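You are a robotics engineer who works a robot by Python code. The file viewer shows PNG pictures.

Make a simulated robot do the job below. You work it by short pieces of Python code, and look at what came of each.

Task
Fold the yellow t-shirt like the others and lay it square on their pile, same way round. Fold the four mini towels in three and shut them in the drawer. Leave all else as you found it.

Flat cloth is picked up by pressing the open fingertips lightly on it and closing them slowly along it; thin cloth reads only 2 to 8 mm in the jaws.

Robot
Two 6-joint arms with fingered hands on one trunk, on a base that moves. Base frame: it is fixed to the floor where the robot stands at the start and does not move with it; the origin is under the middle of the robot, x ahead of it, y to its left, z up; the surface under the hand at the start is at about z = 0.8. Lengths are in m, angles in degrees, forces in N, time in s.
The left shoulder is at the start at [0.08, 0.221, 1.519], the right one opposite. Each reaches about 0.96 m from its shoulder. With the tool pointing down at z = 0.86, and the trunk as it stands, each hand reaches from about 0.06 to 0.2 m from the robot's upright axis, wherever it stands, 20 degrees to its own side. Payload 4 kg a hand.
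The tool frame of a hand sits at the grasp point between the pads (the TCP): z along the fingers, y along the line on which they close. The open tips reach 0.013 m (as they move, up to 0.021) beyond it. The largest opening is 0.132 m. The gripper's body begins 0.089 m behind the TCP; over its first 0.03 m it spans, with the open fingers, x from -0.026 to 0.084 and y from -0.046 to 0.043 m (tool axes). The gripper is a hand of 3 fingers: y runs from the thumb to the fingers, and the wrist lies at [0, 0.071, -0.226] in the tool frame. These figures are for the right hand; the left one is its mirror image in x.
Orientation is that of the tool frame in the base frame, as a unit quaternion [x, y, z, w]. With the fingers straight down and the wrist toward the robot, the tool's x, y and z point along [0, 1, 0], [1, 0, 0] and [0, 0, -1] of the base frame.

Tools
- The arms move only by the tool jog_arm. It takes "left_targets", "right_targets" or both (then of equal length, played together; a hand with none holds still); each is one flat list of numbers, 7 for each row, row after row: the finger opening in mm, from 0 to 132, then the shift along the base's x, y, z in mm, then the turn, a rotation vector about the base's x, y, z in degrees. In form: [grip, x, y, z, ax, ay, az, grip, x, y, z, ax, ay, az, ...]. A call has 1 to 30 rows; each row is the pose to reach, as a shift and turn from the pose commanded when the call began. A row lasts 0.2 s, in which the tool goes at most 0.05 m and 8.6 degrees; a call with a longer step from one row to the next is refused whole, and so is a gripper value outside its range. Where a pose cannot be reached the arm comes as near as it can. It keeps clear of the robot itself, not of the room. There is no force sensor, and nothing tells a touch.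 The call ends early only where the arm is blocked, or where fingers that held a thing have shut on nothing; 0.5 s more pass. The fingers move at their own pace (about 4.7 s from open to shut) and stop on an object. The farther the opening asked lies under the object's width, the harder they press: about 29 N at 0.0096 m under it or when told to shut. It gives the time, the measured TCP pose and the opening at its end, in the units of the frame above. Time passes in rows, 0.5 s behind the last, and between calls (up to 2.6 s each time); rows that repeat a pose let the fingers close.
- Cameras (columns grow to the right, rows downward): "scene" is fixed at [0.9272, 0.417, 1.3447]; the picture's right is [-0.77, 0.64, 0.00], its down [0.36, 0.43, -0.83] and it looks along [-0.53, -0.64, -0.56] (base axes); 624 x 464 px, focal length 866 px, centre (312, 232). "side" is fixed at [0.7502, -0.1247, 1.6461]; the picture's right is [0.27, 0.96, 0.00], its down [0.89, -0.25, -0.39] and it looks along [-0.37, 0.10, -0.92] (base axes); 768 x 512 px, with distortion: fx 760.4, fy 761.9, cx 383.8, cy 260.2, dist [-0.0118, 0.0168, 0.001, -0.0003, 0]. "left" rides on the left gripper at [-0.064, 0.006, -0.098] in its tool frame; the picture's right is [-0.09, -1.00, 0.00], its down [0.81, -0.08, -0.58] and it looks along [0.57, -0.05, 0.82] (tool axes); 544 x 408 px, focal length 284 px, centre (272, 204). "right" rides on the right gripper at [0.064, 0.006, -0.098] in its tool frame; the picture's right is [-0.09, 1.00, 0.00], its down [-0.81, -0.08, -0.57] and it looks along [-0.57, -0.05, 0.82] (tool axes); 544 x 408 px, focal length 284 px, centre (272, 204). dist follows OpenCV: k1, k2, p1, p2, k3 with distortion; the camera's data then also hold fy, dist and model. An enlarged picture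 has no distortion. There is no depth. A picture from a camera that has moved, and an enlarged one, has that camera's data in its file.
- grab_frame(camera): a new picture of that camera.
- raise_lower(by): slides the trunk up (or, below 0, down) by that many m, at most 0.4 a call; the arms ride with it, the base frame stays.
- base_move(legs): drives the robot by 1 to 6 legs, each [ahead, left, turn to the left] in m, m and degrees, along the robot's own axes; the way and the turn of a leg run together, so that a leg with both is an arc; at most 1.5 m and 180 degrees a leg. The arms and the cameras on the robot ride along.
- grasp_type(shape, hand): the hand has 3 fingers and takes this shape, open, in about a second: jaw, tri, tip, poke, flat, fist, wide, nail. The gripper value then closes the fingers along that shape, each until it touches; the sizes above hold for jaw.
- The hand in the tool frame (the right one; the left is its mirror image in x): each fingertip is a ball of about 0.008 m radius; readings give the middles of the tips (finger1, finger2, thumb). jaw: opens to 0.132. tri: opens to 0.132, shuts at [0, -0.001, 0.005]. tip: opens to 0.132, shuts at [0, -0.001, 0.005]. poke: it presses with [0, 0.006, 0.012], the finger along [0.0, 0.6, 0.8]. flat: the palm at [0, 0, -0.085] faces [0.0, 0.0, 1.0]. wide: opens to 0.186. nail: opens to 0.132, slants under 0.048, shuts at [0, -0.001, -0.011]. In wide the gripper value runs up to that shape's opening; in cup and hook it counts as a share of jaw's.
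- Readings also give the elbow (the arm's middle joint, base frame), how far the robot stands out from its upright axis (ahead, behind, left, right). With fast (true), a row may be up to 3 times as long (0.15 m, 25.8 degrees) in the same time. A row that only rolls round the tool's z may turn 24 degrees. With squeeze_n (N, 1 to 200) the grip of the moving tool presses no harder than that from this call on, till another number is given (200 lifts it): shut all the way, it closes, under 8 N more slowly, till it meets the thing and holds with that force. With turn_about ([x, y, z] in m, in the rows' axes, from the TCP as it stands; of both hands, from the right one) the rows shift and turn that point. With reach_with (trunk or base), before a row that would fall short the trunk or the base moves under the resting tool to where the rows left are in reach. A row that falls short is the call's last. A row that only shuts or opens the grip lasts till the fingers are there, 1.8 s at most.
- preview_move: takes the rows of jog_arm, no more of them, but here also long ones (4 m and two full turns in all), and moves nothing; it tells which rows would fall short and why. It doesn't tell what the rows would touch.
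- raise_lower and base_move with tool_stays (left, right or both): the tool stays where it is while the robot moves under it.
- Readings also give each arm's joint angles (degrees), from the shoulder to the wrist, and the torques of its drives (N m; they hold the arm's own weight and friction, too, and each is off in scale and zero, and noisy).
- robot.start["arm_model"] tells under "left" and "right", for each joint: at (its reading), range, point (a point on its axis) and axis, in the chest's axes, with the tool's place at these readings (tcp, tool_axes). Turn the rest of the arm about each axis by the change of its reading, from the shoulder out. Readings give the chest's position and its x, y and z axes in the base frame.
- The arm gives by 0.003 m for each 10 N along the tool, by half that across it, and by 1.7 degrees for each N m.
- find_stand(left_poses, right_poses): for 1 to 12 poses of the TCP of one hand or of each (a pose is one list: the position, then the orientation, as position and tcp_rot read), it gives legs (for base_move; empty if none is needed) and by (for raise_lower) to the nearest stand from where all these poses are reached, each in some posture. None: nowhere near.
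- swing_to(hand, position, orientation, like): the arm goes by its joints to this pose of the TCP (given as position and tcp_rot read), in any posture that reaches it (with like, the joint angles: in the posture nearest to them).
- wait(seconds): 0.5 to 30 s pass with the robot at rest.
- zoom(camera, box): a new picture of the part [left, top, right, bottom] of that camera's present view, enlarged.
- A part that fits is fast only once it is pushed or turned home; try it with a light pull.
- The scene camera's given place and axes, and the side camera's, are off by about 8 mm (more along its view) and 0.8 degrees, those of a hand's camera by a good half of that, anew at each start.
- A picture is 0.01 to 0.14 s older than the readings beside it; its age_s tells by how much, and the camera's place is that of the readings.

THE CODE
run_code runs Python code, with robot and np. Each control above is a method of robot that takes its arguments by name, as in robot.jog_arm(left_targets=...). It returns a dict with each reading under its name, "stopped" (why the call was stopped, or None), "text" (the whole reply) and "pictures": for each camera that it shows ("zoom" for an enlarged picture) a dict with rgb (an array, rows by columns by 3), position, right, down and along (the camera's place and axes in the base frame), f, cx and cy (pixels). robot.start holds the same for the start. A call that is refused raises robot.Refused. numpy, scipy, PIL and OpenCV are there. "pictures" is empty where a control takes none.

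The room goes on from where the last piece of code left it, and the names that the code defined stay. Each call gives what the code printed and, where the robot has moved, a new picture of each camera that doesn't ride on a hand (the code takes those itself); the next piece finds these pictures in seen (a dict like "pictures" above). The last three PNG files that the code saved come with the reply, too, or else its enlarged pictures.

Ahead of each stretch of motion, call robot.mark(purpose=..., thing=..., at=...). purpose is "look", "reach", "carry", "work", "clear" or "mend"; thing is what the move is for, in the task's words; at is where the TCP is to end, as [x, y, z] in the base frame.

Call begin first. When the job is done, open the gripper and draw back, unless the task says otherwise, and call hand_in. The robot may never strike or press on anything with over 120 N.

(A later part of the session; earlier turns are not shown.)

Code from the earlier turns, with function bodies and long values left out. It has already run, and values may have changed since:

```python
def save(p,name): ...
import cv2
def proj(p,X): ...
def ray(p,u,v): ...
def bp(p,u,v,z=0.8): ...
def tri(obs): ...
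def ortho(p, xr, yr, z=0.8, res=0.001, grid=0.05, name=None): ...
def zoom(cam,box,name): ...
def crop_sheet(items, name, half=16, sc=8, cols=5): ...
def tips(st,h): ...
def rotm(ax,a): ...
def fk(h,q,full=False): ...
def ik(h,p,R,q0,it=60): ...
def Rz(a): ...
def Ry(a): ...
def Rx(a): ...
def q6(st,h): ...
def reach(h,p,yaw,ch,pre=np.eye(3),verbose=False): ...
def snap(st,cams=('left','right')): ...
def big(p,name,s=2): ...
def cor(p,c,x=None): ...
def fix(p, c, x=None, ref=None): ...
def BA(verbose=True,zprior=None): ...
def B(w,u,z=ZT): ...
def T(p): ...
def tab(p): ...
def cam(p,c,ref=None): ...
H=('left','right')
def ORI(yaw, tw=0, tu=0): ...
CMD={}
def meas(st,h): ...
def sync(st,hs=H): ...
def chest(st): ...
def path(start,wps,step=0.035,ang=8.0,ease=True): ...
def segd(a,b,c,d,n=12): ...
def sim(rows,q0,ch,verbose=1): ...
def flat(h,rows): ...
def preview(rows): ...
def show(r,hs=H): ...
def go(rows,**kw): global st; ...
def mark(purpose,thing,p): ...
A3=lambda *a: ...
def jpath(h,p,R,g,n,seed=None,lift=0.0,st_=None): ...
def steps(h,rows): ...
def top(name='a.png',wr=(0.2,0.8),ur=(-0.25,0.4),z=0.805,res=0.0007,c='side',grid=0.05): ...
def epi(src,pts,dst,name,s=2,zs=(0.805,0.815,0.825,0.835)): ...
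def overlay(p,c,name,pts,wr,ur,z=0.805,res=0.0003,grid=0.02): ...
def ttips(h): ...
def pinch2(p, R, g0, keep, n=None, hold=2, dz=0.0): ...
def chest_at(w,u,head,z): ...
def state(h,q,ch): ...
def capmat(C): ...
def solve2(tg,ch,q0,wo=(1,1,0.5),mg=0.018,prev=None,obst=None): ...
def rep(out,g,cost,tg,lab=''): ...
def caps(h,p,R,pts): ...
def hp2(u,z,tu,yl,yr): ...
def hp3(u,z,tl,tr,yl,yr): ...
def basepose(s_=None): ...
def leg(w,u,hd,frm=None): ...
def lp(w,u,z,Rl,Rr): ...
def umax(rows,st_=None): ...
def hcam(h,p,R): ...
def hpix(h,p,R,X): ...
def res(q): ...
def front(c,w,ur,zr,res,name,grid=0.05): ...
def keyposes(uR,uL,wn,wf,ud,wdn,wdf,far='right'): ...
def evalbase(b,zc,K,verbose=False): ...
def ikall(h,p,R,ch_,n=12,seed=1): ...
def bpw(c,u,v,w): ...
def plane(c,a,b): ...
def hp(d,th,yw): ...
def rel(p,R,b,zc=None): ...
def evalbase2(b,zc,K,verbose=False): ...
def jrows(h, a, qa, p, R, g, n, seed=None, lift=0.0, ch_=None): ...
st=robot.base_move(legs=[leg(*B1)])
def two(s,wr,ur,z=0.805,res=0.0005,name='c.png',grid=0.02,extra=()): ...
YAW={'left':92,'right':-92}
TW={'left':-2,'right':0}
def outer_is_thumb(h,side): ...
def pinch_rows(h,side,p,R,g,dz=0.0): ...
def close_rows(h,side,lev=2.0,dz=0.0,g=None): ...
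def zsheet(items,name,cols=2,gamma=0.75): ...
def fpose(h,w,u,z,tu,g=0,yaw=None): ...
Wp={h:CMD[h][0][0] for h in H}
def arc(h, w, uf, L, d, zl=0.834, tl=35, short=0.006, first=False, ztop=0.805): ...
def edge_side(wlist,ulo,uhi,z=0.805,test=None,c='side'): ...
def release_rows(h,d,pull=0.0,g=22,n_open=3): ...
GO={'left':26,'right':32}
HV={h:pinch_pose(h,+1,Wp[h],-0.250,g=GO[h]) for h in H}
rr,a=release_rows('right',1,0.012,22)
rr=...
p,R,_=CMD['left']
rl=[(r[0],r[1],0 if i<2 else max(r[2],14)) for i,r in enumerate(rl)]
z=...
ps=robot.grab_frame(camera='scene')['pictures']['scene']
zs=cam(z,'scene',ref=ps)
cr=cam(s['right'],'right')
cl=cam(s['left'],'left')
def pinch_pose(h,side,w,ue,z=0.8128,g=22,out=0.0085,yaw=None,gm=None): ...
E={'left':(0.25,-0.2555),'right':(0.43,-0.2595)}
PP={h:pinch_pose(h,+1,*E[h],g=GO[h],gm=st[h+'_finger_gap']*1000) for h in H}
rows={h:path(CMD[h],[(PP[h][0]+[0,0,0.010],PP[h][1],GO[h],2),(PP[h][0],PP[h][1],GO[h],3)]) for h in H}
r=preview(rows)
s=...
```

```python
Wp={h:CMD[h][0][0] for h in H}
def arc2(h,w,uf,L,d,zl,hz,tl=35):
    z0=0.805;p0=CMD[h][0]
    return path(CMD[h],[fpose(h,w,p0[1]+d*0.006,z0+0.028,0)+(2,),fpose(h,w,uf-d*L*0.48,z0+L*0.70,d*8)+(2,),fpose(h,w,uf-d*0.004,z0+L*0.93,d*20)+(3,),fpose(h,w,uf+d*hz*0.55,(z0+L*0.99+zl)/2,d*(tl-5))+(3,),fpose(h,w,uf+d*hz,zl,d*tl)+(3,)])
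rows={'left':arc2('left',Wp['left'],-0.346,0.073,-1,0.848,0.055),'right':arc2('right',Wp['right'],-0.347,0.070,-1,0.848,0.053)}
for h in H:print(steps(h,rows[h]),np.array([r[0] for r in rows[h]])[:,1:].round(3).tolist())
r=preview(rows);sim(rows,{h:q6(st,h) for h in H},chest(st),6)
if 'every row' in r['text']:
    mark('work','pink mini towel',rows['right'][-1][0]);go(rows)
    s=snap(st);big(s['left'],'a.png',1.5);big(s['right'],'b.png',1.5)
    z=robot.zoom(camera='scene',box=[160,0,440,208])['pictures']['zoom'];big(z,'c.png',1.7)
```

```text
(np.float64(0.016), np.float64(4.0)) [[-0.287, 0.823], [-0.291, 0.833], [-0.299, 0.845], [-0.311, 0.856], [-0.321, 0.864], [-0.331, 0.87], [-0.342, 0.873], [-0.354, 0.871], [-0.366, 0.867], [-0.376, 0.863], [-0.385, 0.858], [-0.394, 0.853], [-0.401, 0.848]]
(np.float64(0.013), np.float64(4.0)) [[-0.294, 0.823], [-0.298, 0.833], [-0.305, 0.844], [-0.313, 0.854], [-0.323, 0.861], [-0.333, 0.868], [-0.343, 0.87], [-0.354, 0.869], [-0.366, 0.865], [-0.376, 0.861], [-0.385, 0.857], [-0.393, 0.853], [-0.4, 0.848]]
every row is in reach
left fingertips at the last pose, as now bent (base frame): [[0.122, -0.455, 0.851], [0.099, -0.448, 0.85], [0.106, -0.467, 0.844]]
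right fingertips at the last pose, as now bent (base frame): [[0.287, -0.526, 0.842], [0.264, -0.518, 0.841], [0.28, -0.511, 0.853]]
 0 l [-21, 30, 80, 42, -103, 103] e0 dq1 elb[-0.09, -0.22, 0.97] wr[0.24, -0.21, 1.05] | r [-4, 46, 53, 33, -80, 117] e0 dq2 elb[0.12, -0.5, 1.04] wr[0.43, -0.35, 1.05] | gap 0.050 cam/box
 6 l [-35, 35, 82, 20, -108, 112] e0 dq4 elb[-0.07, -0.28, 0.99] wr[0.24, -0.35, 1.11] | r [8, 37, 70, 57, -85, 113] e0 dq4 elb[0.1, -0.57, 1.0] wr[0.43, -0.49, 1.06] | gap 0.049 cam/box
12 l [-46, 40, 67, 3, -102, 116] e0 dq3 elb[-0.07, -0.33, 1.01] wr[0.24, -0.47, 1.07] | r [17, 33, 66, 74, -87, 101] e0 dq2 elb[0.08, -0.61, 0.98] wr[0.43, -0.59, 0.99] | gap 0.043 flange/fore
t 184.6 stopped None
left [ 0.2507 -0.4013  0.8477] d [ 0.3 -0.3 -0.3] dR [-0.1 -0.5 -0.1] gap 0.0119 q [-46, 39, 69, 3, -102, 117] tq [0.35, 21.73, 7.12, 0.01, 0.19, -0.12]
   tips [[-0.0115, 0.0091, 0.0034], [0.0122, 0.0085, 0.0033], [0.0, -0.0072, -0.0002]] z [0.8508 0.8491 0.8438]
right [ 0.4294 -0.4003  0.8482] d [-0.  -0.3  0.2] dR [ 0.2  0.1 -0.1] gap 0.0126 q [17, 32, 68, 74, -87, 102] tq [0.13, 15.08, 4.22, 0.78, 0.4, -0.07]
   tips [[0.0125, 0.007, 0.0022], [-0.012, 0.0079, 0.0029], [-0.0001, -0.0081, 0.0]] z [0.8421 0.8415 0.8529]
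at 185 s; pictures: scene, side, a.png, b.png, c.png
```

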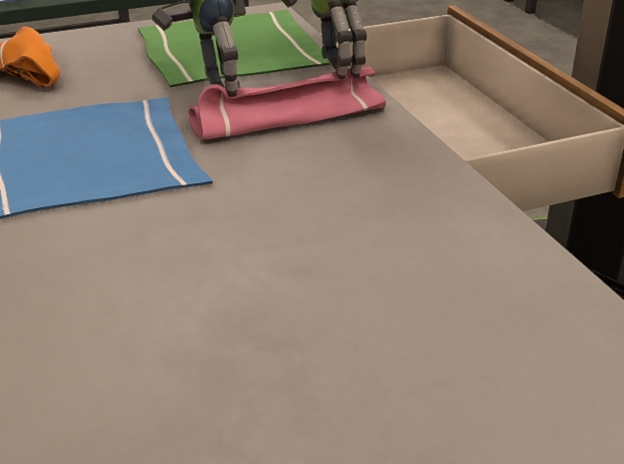

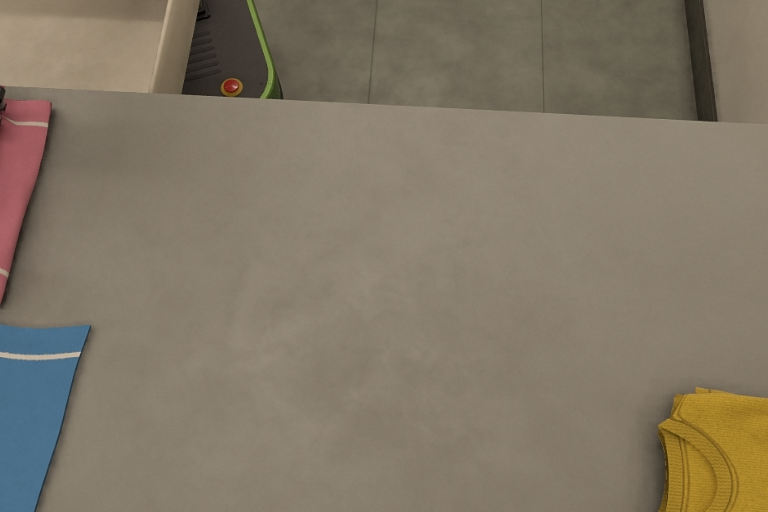

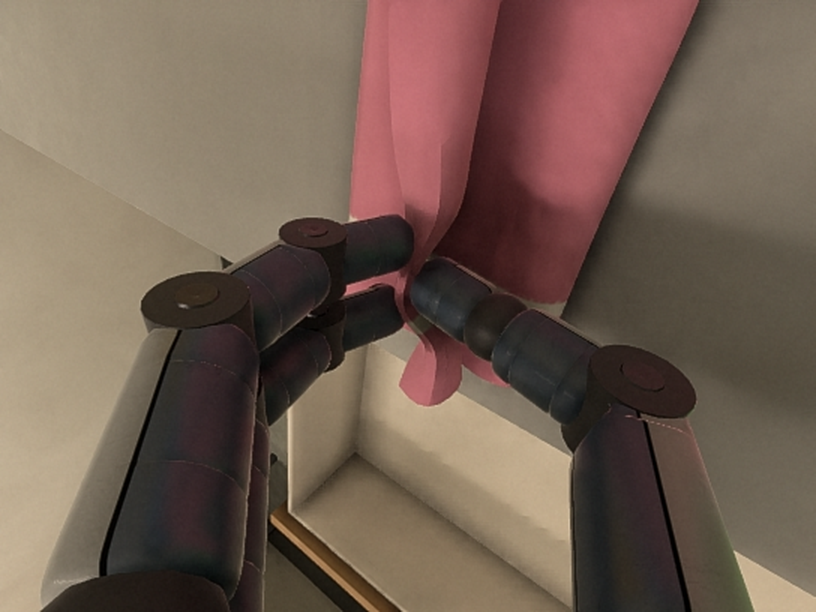

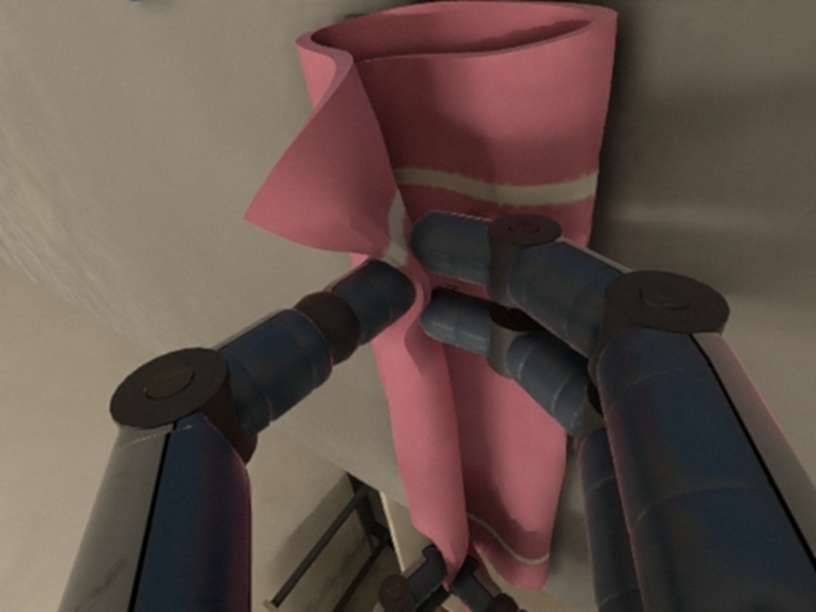

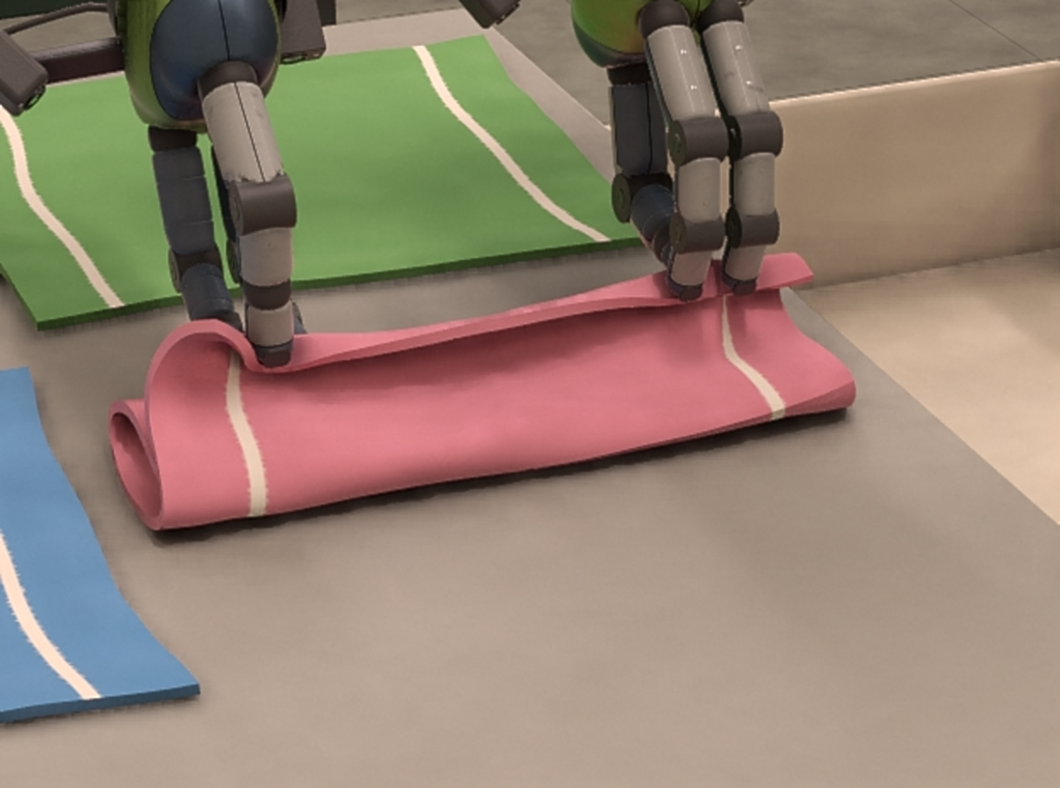

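```python
print(edge_side([0.21,0.25,0.30,0.35,0.40,0.43,0.47],-0.36,-0.28,z=0.813))
two(s,(0.17,0.53),(-0.52,-0.28),z=0.813)
```

```text
[np.float64(-0.3484), np.float64(-0.3412), np.float64(-0.3385), np.float64(-0.34), np.float64(-0.3409), np.float64(-0.3403), np.float64(-0.3406)]
at 185 s; pictures: c.png
```

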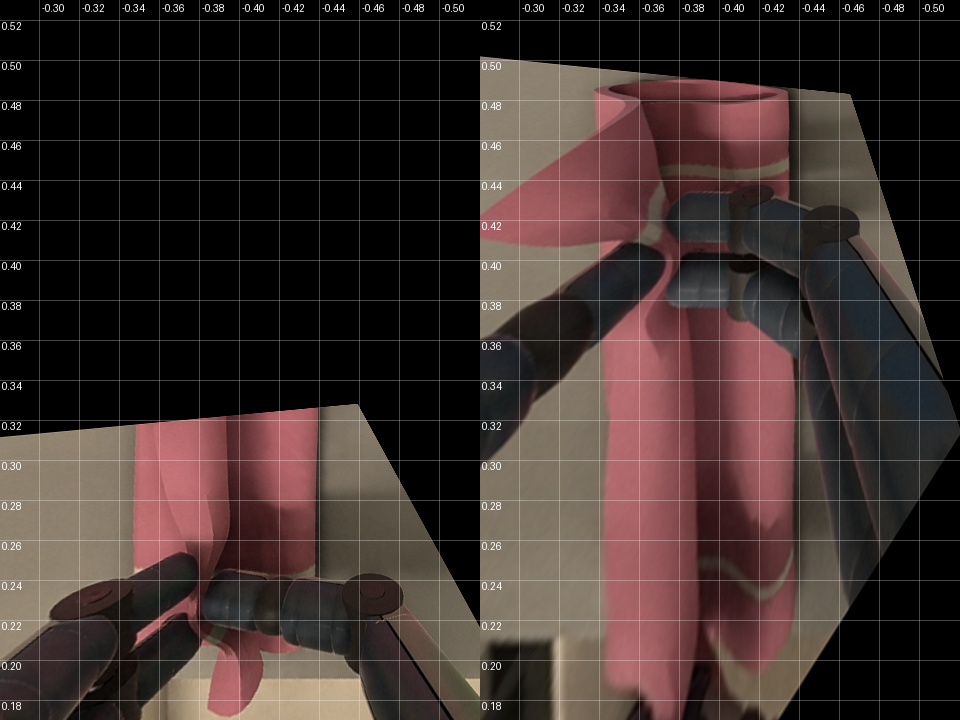

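```python
rows={}
for h in H:
    p,R,_=CMD[h];p1=p+[0,-0.013,-0.003];ax=-R[:,2]
    r_=[(p+[0,-0.007,-0.001],R,0),(p1,R,0)]+[(p1+ax*0.001*i+[0,-0.002*i,0],R,22) for i in (1,2,3)]
    r_+=path(r_[-1],[(r_[-1][0]+ax*0.022+[0,-0.014,-0.004],R,30,3),(A3(Wp[h],-0.466,0.875),ORI(YAW[h],TW[h],-32),42,3)])
    rows[h]=r_
r=preview(rows);sim(rows,{h:q6(st,h) for h in H},chest(st),10)
if 'every row' in r['text']:
    mark('clear','pink mini towel',rows['right'][-1][0]);go(rows)
    s=snap(st);big(s['left'],'a.png',1.5);big(s['right'],'b.png',1.5)
    z=robot.zoom(camera='scene',box=[160,0,440,208])['pictures']['zoom'];big(z,'c.png',1.7)
```

```text
every row is in reach
left fingertips at the last pose, as now bent (base frame): [[0.101, -0.517, 0.878], [0.078, -0.51, 0.877], [0.085, -0.528, 0.871]]
right fingertips at the last pose, as now bent (base frame): [[0.266, -0.588, 0.87], [0.243, -0.58, 0.869], [0.259, -0.573, 0.88]]
 0 l [-47, 40, 66, 3, -101, 117] e0 dq3 elb[-0.07, -0.34, 1.01] wr[0.24, -0.48, 1.07] | r [18, 32, 66, 74, -87, 101] e0 dq2 elb[0.08, -0.62, 0.98] wr[0.43, -0.59, 0.99] | gap 0.041 flange/fore
10 l [-51, 45, 62, 6, -101, 121] e0 dq1 elb[-0.06, -0.36, 1.04] wr[0.24, -0.53, 1.1] | r [23, 33, 72, 72, -95, 105] e0 dq1 elb[0.09, -0.64, 0.98] wr[0.43, -0.65, 1.03] | gap 0.028 flange/fore
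t 187.3 stopped None
left [ 0.2513 -0.4665  0.8746] d [ 0.9 -0.5 -0.4] dR [-0.2 -0.1  0. ] gap 0.04 q [-51, 45, 64, 6, -101, 122] tq [0.73, 21.9, 7.75, 0.05, 0.12, -0.09]
   tips [[-0.0124, 0.0287, 0.0058], [0.0123, 0.0281, 0.0057], [-0.0002, -0.0302, 0.0042]] z [0.8854 0.8839 0.8552]
right [ 0.4299 -0.4661  0.8755] d [ 0.5 -0.1  0.5] dR [ 0.   0.2 -0.2] gap 0.0403 q [23, 32, 73, 73, -95, 106] tq [0.57, 15.42, 3.9, 0.78, 0.14, -0.05]
   tips [[0.012, 0.0291, 0.0054], [-0.012, 0.0282, 0.0058], [-0.0003, -0.03, 0.0047]] z [0.8552 0.8559 0.8874]
at 187 s; pictures: scene, side, a.png, b.png, c.png
```

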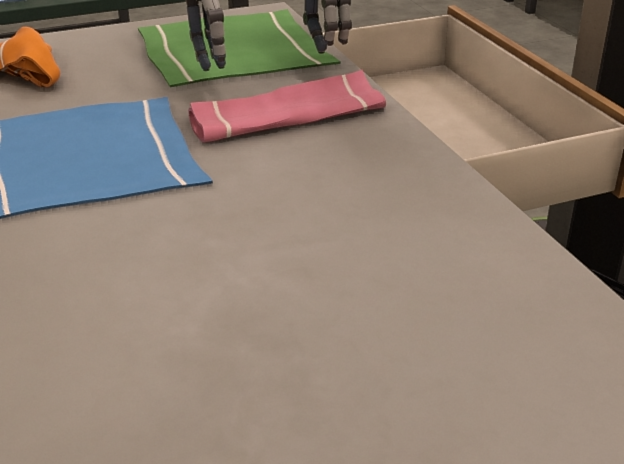

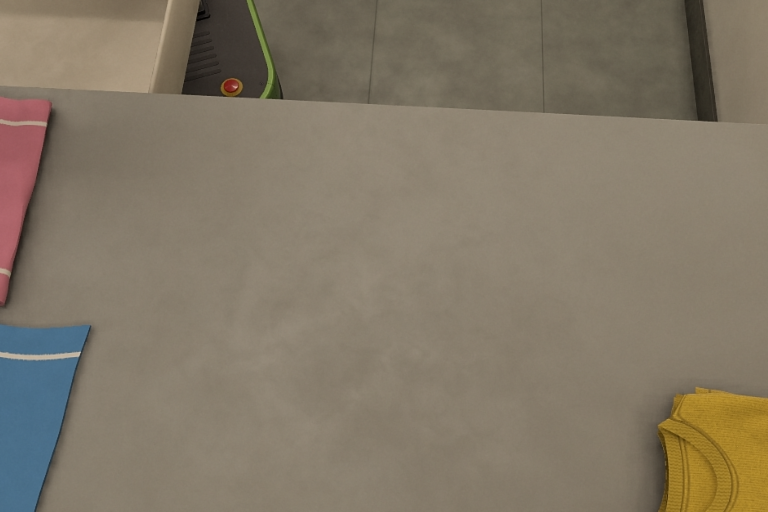

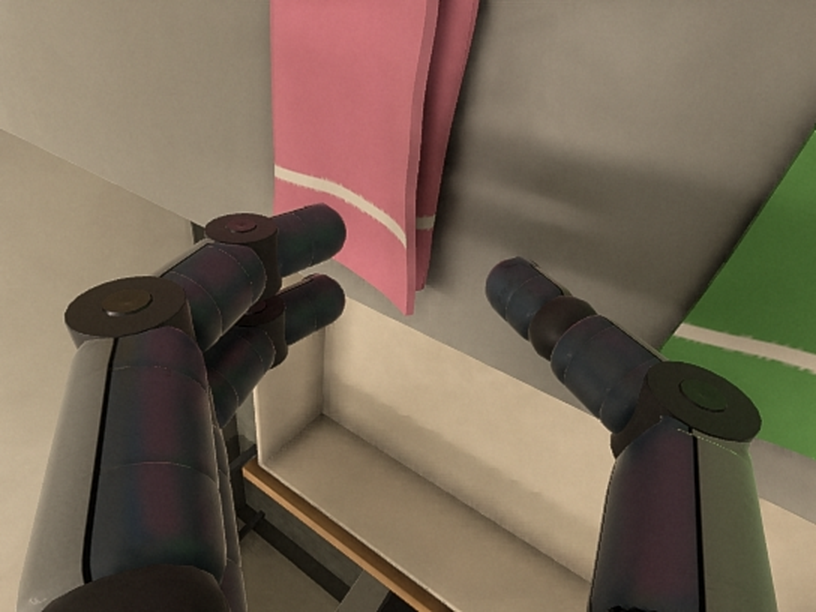

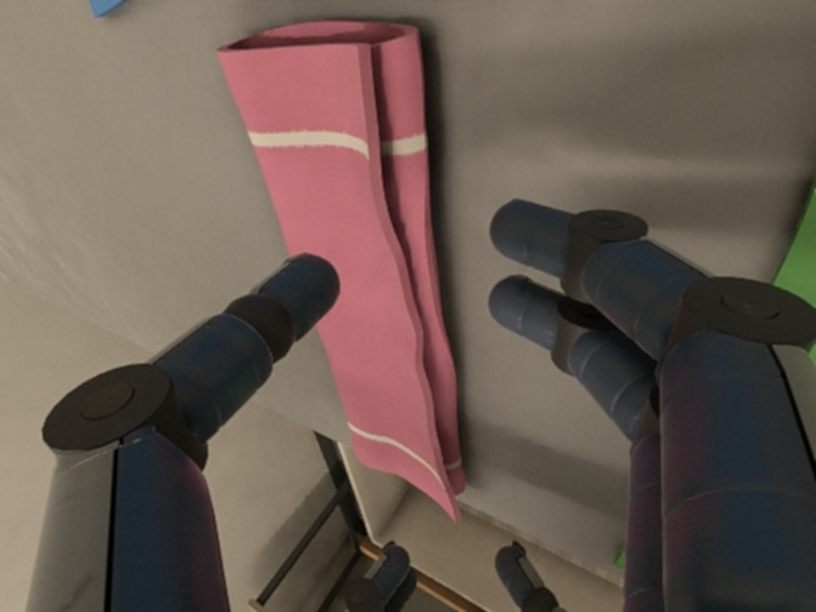

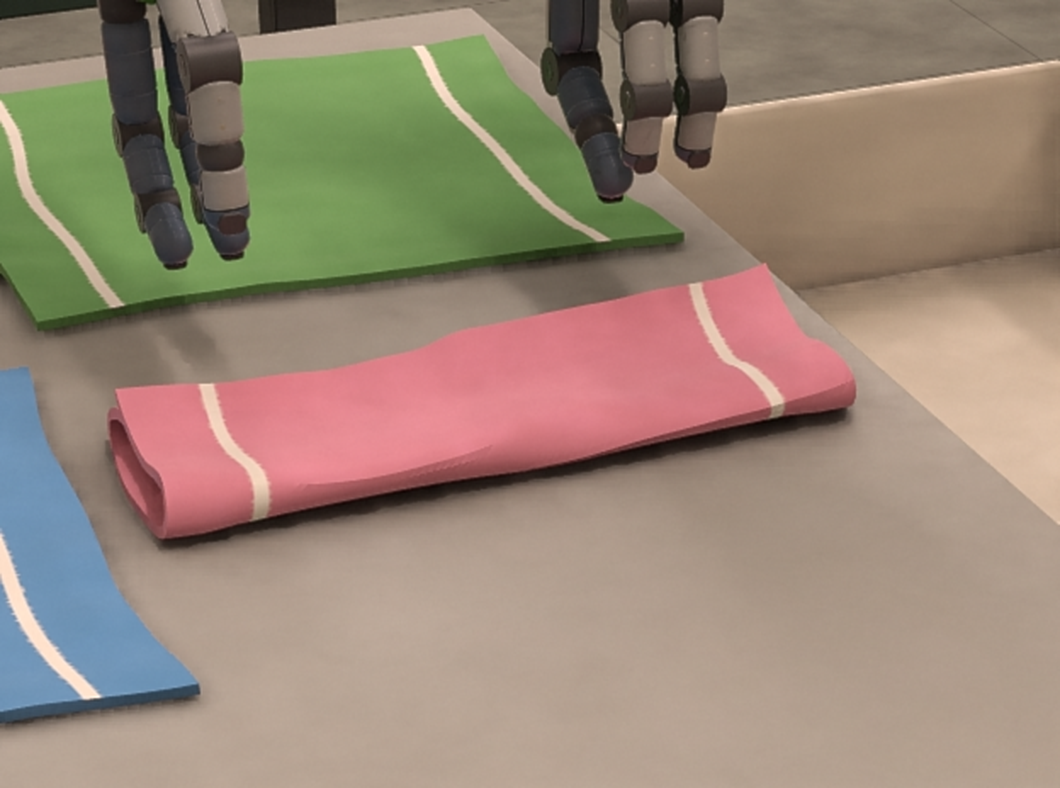

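```python
ps=robot.grab_frame(camera='scene')['pictures']['scene'];zs=cam(z,'scene',ref=ps);cr=cam(s['right'],'right');cl=cam(s['left'],'left')
print('flap far corner',tri([(zs,117/1.7,389/1.7),(cr,358/1.5,44/1.5)]))
print('flap stripe far',tri([(zs,206/1.7,384/1.7),(cr,366/1.5,148/1.5)]))
print('flap stripe near',tri([(zs,695/1.7,284/1.7),(cl,405/1.5,240/1.5),(cr,440/1.5,472/1.5)]))
print('flap corner near',tri([(zs,767/1.7,264/1.7),(cl,408/1.5,314/1.5),(cr,456/1.5,521/1.5)]))
print(edge_side([0.21,0.25,0.30,0.35,0.40,0.43,0.47],-0.36,-0.28,z=0.813))
two(s,(0.17,0.53),(-0.52,-0.28),z=0.812)
```

```text
flap far corner (array([ 0.48277043, -0.42306532,  0.8279861 ]), [array([-0.2,  0.1]), array([-0. ,  0.5])])
flap stripe far (array([ 0.44973184, -0.41788318,  0.82658806]), [array([-0.3,  0.2]), array([-0. ,  0.5])])
flap stripe near (array([ 0.24205277, -0.43207253,  0.82497521]), [array([0.1, 5.7]), array([-2.2, -5.6]), array([1.9, 6.9])])
flap corner near (array([ 0.20640886, -0.44169632,  0.82776805]), [array([-0.2,  0.9]), array([-1.5, -0.5]), array([1. , 0.9])])
[np.float64(-0.3478), np.float64(-0.3427), np.float64(-0.3397), np.float64(-0.3397), np.float64(-0.3391), np.float64(-0.3388), np.float64(-0.337)]
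at 187 s; pictures: c.png
```

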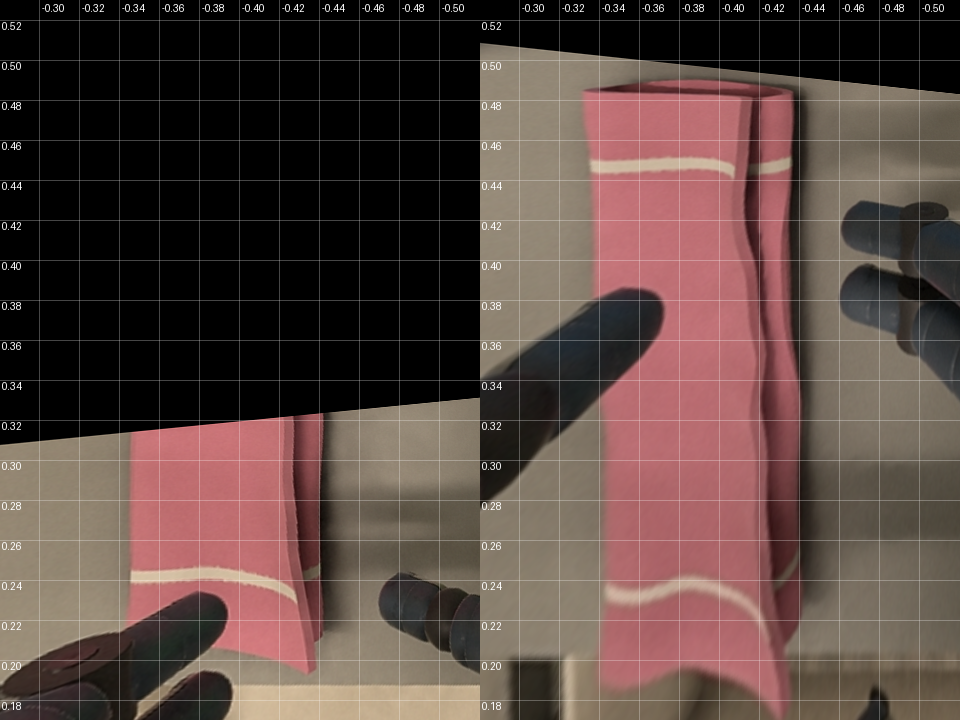

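```python
sync(st)
def regrip_rows(h,w,ue,g=42,tilt=28,n=9,side=-1):
    R=ORI(YAW[h],TW[h],side*tilt);c_,s_=np.cos(np.radians(tilt)),np.sin(np.radians(tilt))
    half=0.0295
    p=A3(w,ue+side*(0.010-half*c_+0.005*s_),0.8112+half*s_+0.0048*c_)
    down=path(CMD[h],[(p+[0,side*0.008,0.012],R,g,3),(p,R,g,3)])
    cl_=[(p+A3(0,-side*0.015,-0.008)*i/n,R,g*(1-i/n)) for i in range(1,n+1)]
    return down,cl_+[cl_[-1]]*2
RG={'left':regrip_rows('left',0.25,-0.440),'right':regrip_rows('right',0.43,-0.433)}
rows={h:RG[h][0]+RG[h][1] for h in H}
r=preview(rows);sim(rows,{h:q6(st,h) for h in H},chest(st),5)
if 'every row' in r['text']:
    mark('reach','pink mini towel',rows['right'][-1][0]);go(rows)
    s=snap(st);big(s['left'],'a.png',1.5);big(s['right'],'b.png',1.5)
    z=robot.zoom(camera='scene',box=[160,0,440,208])['pictures']['zoom'];big(z,'c.png',1.7)
```

```text
every row is in reach
left fingertips at the last pose, as now bent (base frame): [[0.123, -0.446, 0.831], [0.1, -0.439, 0.829], [0.097, -0.493, 0.804]]
right fingertips at the last pose, as now bent (base frame): [[0.279, -0.547, 0.803], [0.257, -0.538, 0.803], [0.286, -0.494, 0.832]]
 0 l [-49, 43, 64, 7, -100, 120] e0 dq2 elb[-0.06, -0.35, 1.03] wr[0.24, -0.51, 1.09] | r [21, 33, 70, 71, -92, 104] e0 dq3 elb[0.09, -0.63, 0.98] wr[0.43, -0.62, 1.02] | gap 0.030 flange/fore
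 5 l [-46, 39, 67, 10, -98, 117] e0 dq0 elb[-0.07, -0.33, 1.01] wr[0.24, -0.47, 1.06] | r [17, 33, 66, 67, -88, 102] e0 dq0 elb[0.08, -0.61, 0.98] wr[0.43, -0.59, 1.0] | gap 0.036 flange/fore
10 l [-45, 38, 67, 10, -97, 117] e0 dq0 elb[-0.07, -0.33, 1.0] wr[0.24, -0.46, 1.06] | r [16, 33, 65, 67, -87, 101] e0 dq0 elb[0.08, -0.61, 0.98] wr[0.43, -0.58, 0.99] | gap 0.039 flange/fore
15 l [-45, 38, 68, 10, -97, 116] e0 dq0 elb[-0.07, -0.32, 1.0] wr[0.24, -0.45, 1.05] | r [16, 33, 65, 67, -86, 101] e0 dq0 elb[0.09, -0.61, 0.98] wr[0.43, -0.57, 0.99] | gap 0.041 flange/fore
16 l [-45, 38, 68, 10, -97, 116] e0 dq0 elb[-0.07, -0.32, 1.0] wr[0.24, -0.45, 1.05] | r [16, 33, 65, 67, -86, 101] e0 dq0 elb[0.09, -0.61, 0.98] wr[0.43, -0.57, 0.99] | gap 0.041 flange/fore
t 191.4 stopped None
left [ 0.2499 -0.4115  0.8224] d [-0.1 -0.2  1.1] dR [ 0.2 -0.1  0.1] gap 0.0 q [-45, 37, 69, 10, -98, 116] tq [0.48, 18.97, 6.21, 0.2, -0.04, -0.05]
   tips [[-0.0121, 0.006, 0.0065], [0.0121, 0.0059, 0.0071], [0.0008, -0.0068, 0.0055]] z [0.8201 0.8183 0.8143]
right [ 0.4295 -0.4046  0.8215] d [-0.5 -0.3  0.2] dR [ 0.1 -0.3 -0.1] gap 0.014 q [16, 32, 67, 67, -86, 101] tq [0.42, 15.11, 3.66, 0.6, 0.22, -0.08]
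   tips [[0.0114, 0.0083, 0.0029], [-0.0123, 0.0103, 0.0028], [-0.0003, -0.0071, -0.0002]] z [0.8149 0.8143 0.825 ]
at 191 s; pictures: scene, side, a.png, b.png, c.png
```

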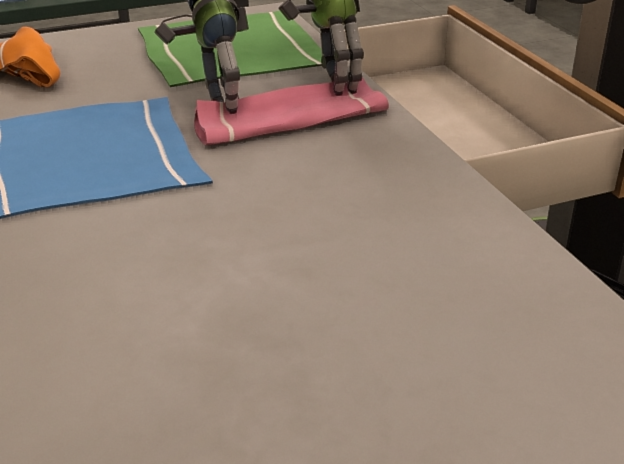

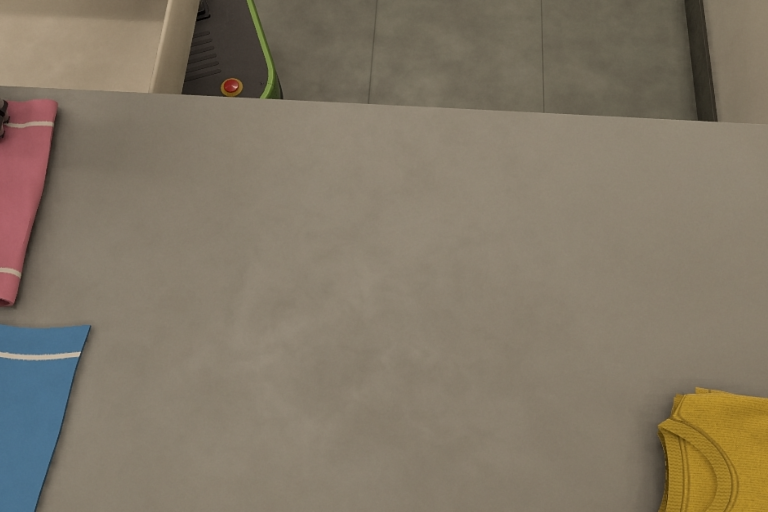

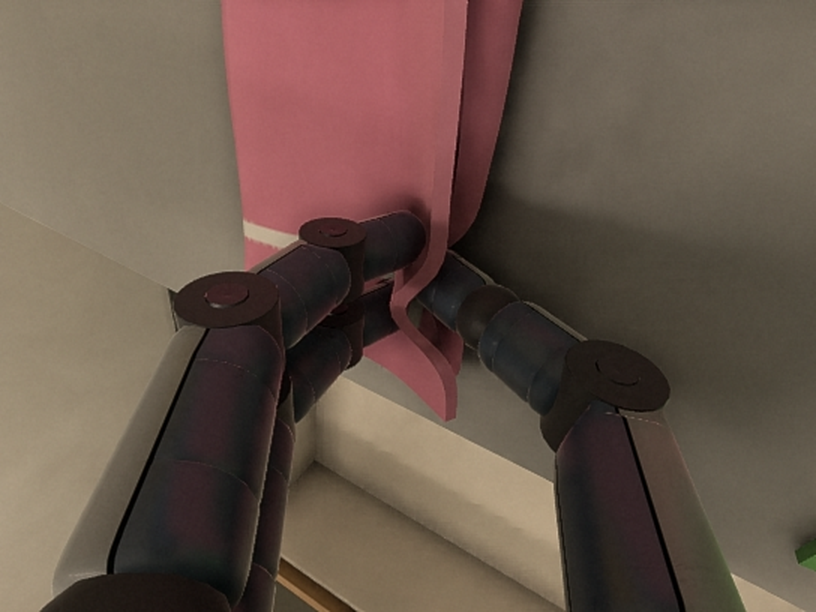

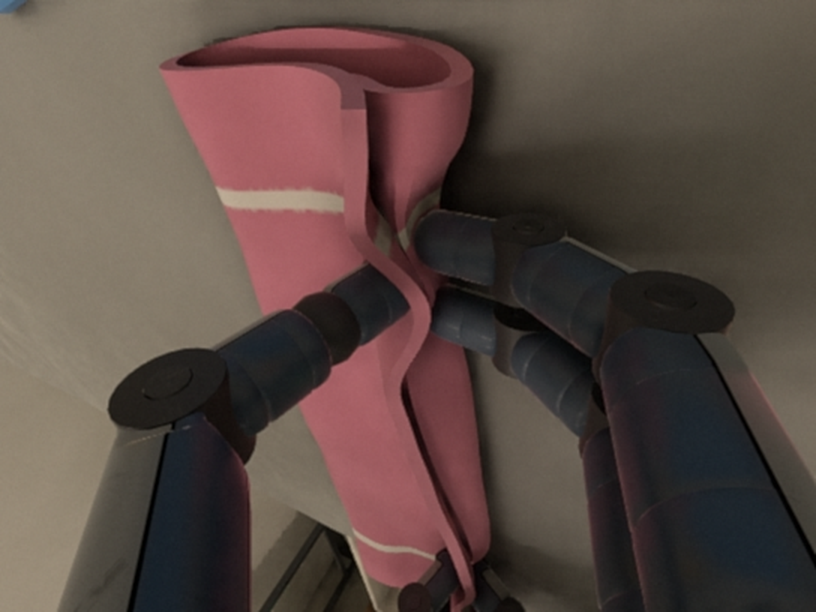

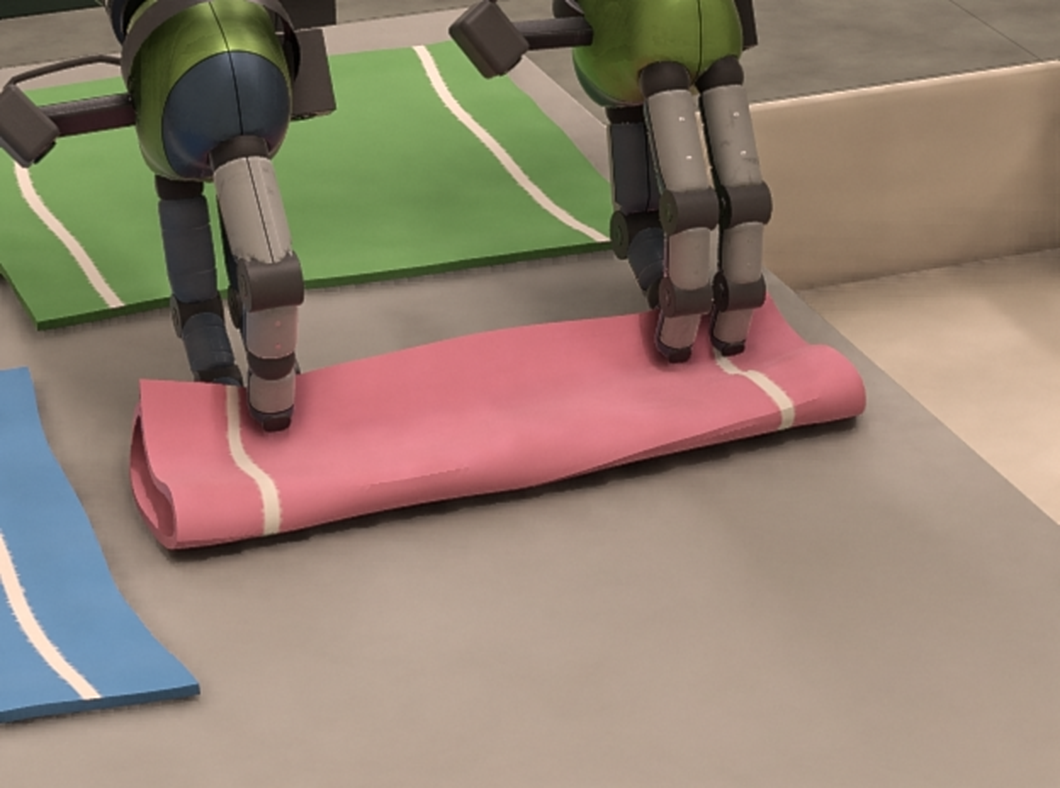

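```python
GO={'left':44,'right':44}
rows={}
for h in H:
    p,R,_=CMD[h]
    rows[h]=path(CMD[h],[(p+[0,-0.012,0.010],R,26,4),(A3(p[0],-0.421,0.846),ORI(YAW[h],TW[h],-16),44,4)])
    rows[h]=[(r_[0],r_[1],max(r_[2],14)) for r_ in rows[h]]
r=preview(rows)
if 'every row' in r['text']:
    mark('mend','pink mini towel',rows['right'][-1][0]);go(rows)
    s=snap(st);big(s['left'],'a.png',1.5);big(s['right'],'b.png',1.5)
    two(s,(0.17,0.53),(-0.52,-0.28),z=0.812)
```

```text
every row is in reach
left fingertips at the last pose, as now bent (base frame): [[0.114, -0.475, 0.843], [0.091, -0.468, 0.841], [0.099, -0.484, 0.84]]
right fingertips at the last pose, as now bent (base frame): [[0.28, -0.547, 0.841], [0.257, -0.541, 0.84], [0.274, -0.529, 0.848]]
t 193.6 stopped None
left [ 0.2488 -0.4213  0.8465] d [-1.2 -0.3  0.5] dR [ 0.3 -0.2  0.3] gap 0.0432 q [-42, 35, 77, 21, -100, 117] tq [0.46, 20.4, 7.82, 0.18, 0.36, -0.14]
   tips [[-0.0123, 0.0303, 0.0069], [0.0119, 0.0302, 0.0053], [0.0006, -0.0301, 0.0042]] z [0.8489 0.8493 0.834 ]
right [ 0.4299 -0.4211  0.8462] d [-0.1 -0.1  0.2] dR [ 0.4 -0.3  0.1] gap 0.0436 q [14, 33, 74, 55, -92, 110] tq [0.82, 16.28, 3.93, 0.64, 0.24, -0.05]
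   tips [[0.0127, 0.0301, 0.0046], [-0.0118, 0.0303, 0.0055], [0.0002, -0.0307, 0.0043]] z [0.8332 0.8324 0.8508]
at 194 s; pictures: scene, side, a.png, b.png, c.png
```

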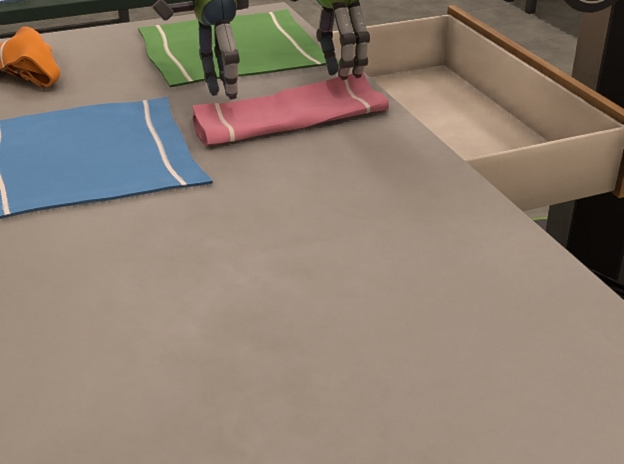

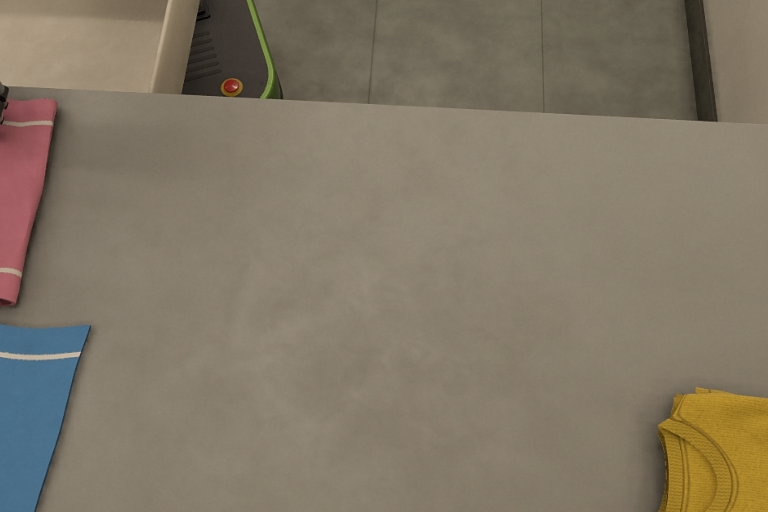

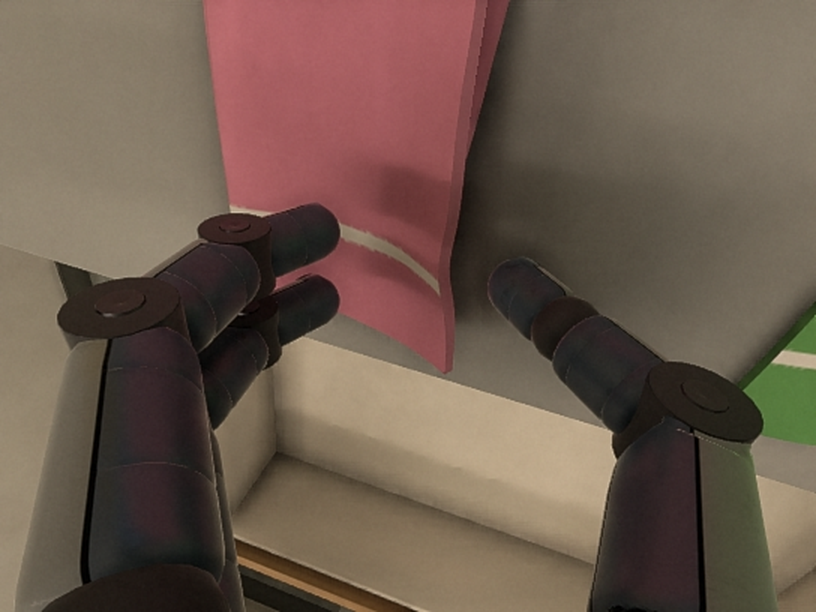

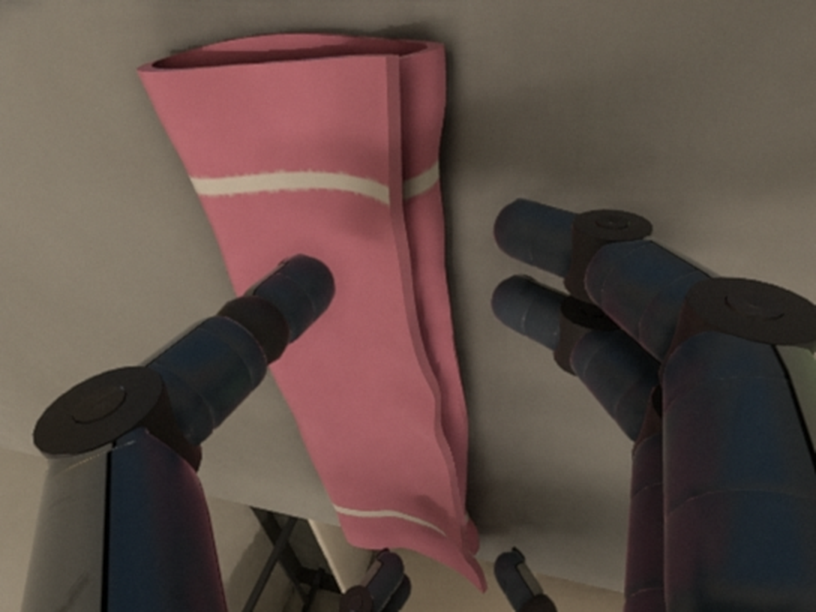

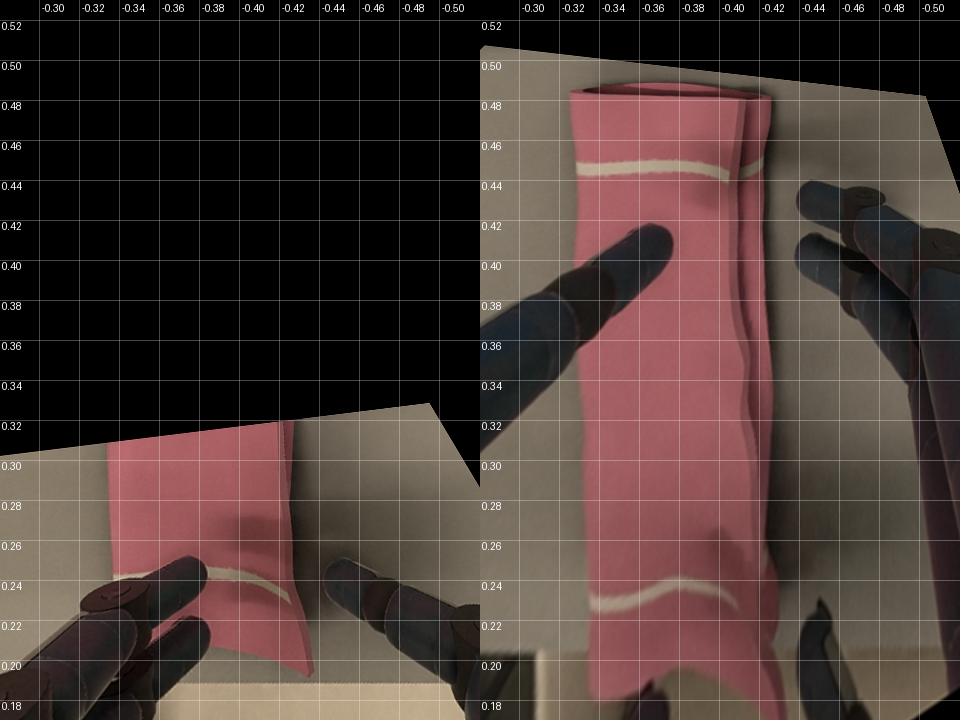

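```python
sync(st)
def pin_rows(h,w,ue,g=44,n=11,side=-1,zi=0.8185,zo=0.8085,start=None):
    # outer tip 10 mm outside of ue on the table, inner tip pins the stack and stays
    th=outer_is_thumb(h,side);rows=[];half0=g/2000+0.0085
    ui=ue+side*0.010-side*2*half0
    for i in range(n+1):
        gi=g*(1-i/n);half=max(gi/2000+0.0085,0.011)
        tilt=min(np.degrees(np.arcsin(min(0.9,(zi-zo+(0.0015 if th else -0.0015))/(2*half)))),22)
        c_,s_=np.cos(np.radians(tilt)),np.sin(np.radians(tilt))
        rows.append((A3(w,ui+side*(half*c_+0.005*s_),(zi+zo)/2+0.0046*c_),ORI(YAW[h],TW[h],side*tilt),gi))
    p,R,_=rows[0]
    down=path(start or CMD[h],[(p+[0,side*0.003,0.012],R,g,2),(p,R,g,3)])
    return down+rows+[rows[-1]]*2
rows={'left':pin_rows('left',0.25,-0.424),'right':pin_rows('right',0.43,-0.422)}
r=preview(rows);sim(rows,{h:q6(st,h) for h in H},chest(st),6)
if 'every row' in r['text']:
    mark('reach','pink mini towel',rows['right'][-1][0]);go(rows)
    s=snap(st);big(s['left'],'a.png',1.5);big(s['right'],'b.png',1.5)
    z=robot.zoom(camera='scene',box=[160,0,440,208])['pictures']['zoom'];big(z,'c.png',1.7)
```

```text
every row is in reach
left fingertips at the last pose, as now bent (base frame): [[0.134, -0.419, 0.824], [0.11, -0.413, 0.824], [0.106, -0.471, 0.803]]
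right fingertips at the last pose, as now bent (base frame): [[0.285, -0.529, 0.802], [0.263, -0.521, 0.802], [0.294, -0.472, 0.825]]
 0 l [-39, 35, 76, 24, -98, 115] e0 dq3 elb[-0.08, -0.29, 0.99] wr[0.24, -0.4, 1.07] | r [11, 35, 70, 51, -90, 110] e0 dq5 elb[0.09, -0.59, 0.99] wr[0.43, -0.53, 1.04] | gap 0.049 palm/fore
 6 l [-38, 33, 75, 26, -96, 113] e0 dq1 elb[-0.08, -0.29, 0.98] wr[0.24, -0.38, 1.05] | r [9, 36, 67, 47, -88, 109] e0 dq1 elb[0.09, -0.58, 0.99] wr[0.43, -0.5, 1.03] | gap 0.050 cam/box
12 l [-40, 34, 73, 18, -98, 113] e0 dq2 elb[-0.08, -0.3, 0.99] wr[0.24, -0.4, 1.05] | r [10, 35, 66, 53, -86, 107] e0 dq2 elb[0.09, -0.58, 0.99] wr[0.43, -0.51, 1.02] | gap 0.044 flange/fore
18 l [-40, 34, 73, 16, -98, 113] e0 dq0 elb[-0.08, -0.3, 0.99] wr[0.24, -0.4, 1.05] | r [12, 34, 65, 60, -85, 104] e0 dq0 elb[0.09, -0.59, 0.98] wr[0.43, -0.53, 1.0] | gap 0.050 cam/box
t 197.9 stopped None
left [ 0.2503 -0.3851  0.819 ] d [0.3 0.  1.2] dR [-0.4  0.1 -0.4] gap 0.0155 q [-40, 34, 74, 17, -99, 113] tq [0.93, 17.4, 7.0, 0.1, -0.09, 0.03]
   tips [[-0.0117, 0.0121, 0.0043], [0.0121, 0.0108, 0.0033], [-0.0001, -0.0099, 0.0015]] z [0.82   0.8193 0.814 ]
right [ 0.4293 -0.3831  0.8175] d [-0.7 -0.  -0.3] dR [-0.4 -0.1  0. ] gap 0.0151 q [12, 33, 67, 60, -85, 105] tq [0.38, 16.18, 4.0, 0.59, 0.56, -0.12]
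   tips [[0.0119, 0.0095, 0.0034], [-0.0121, 0.0111, 0.0033], [0.0, -0.0128, 0.0015]] z [0.8107 0.8105 0.8208]
at 198 s; pictures: scene, side, a.png, b.png, c.png
```

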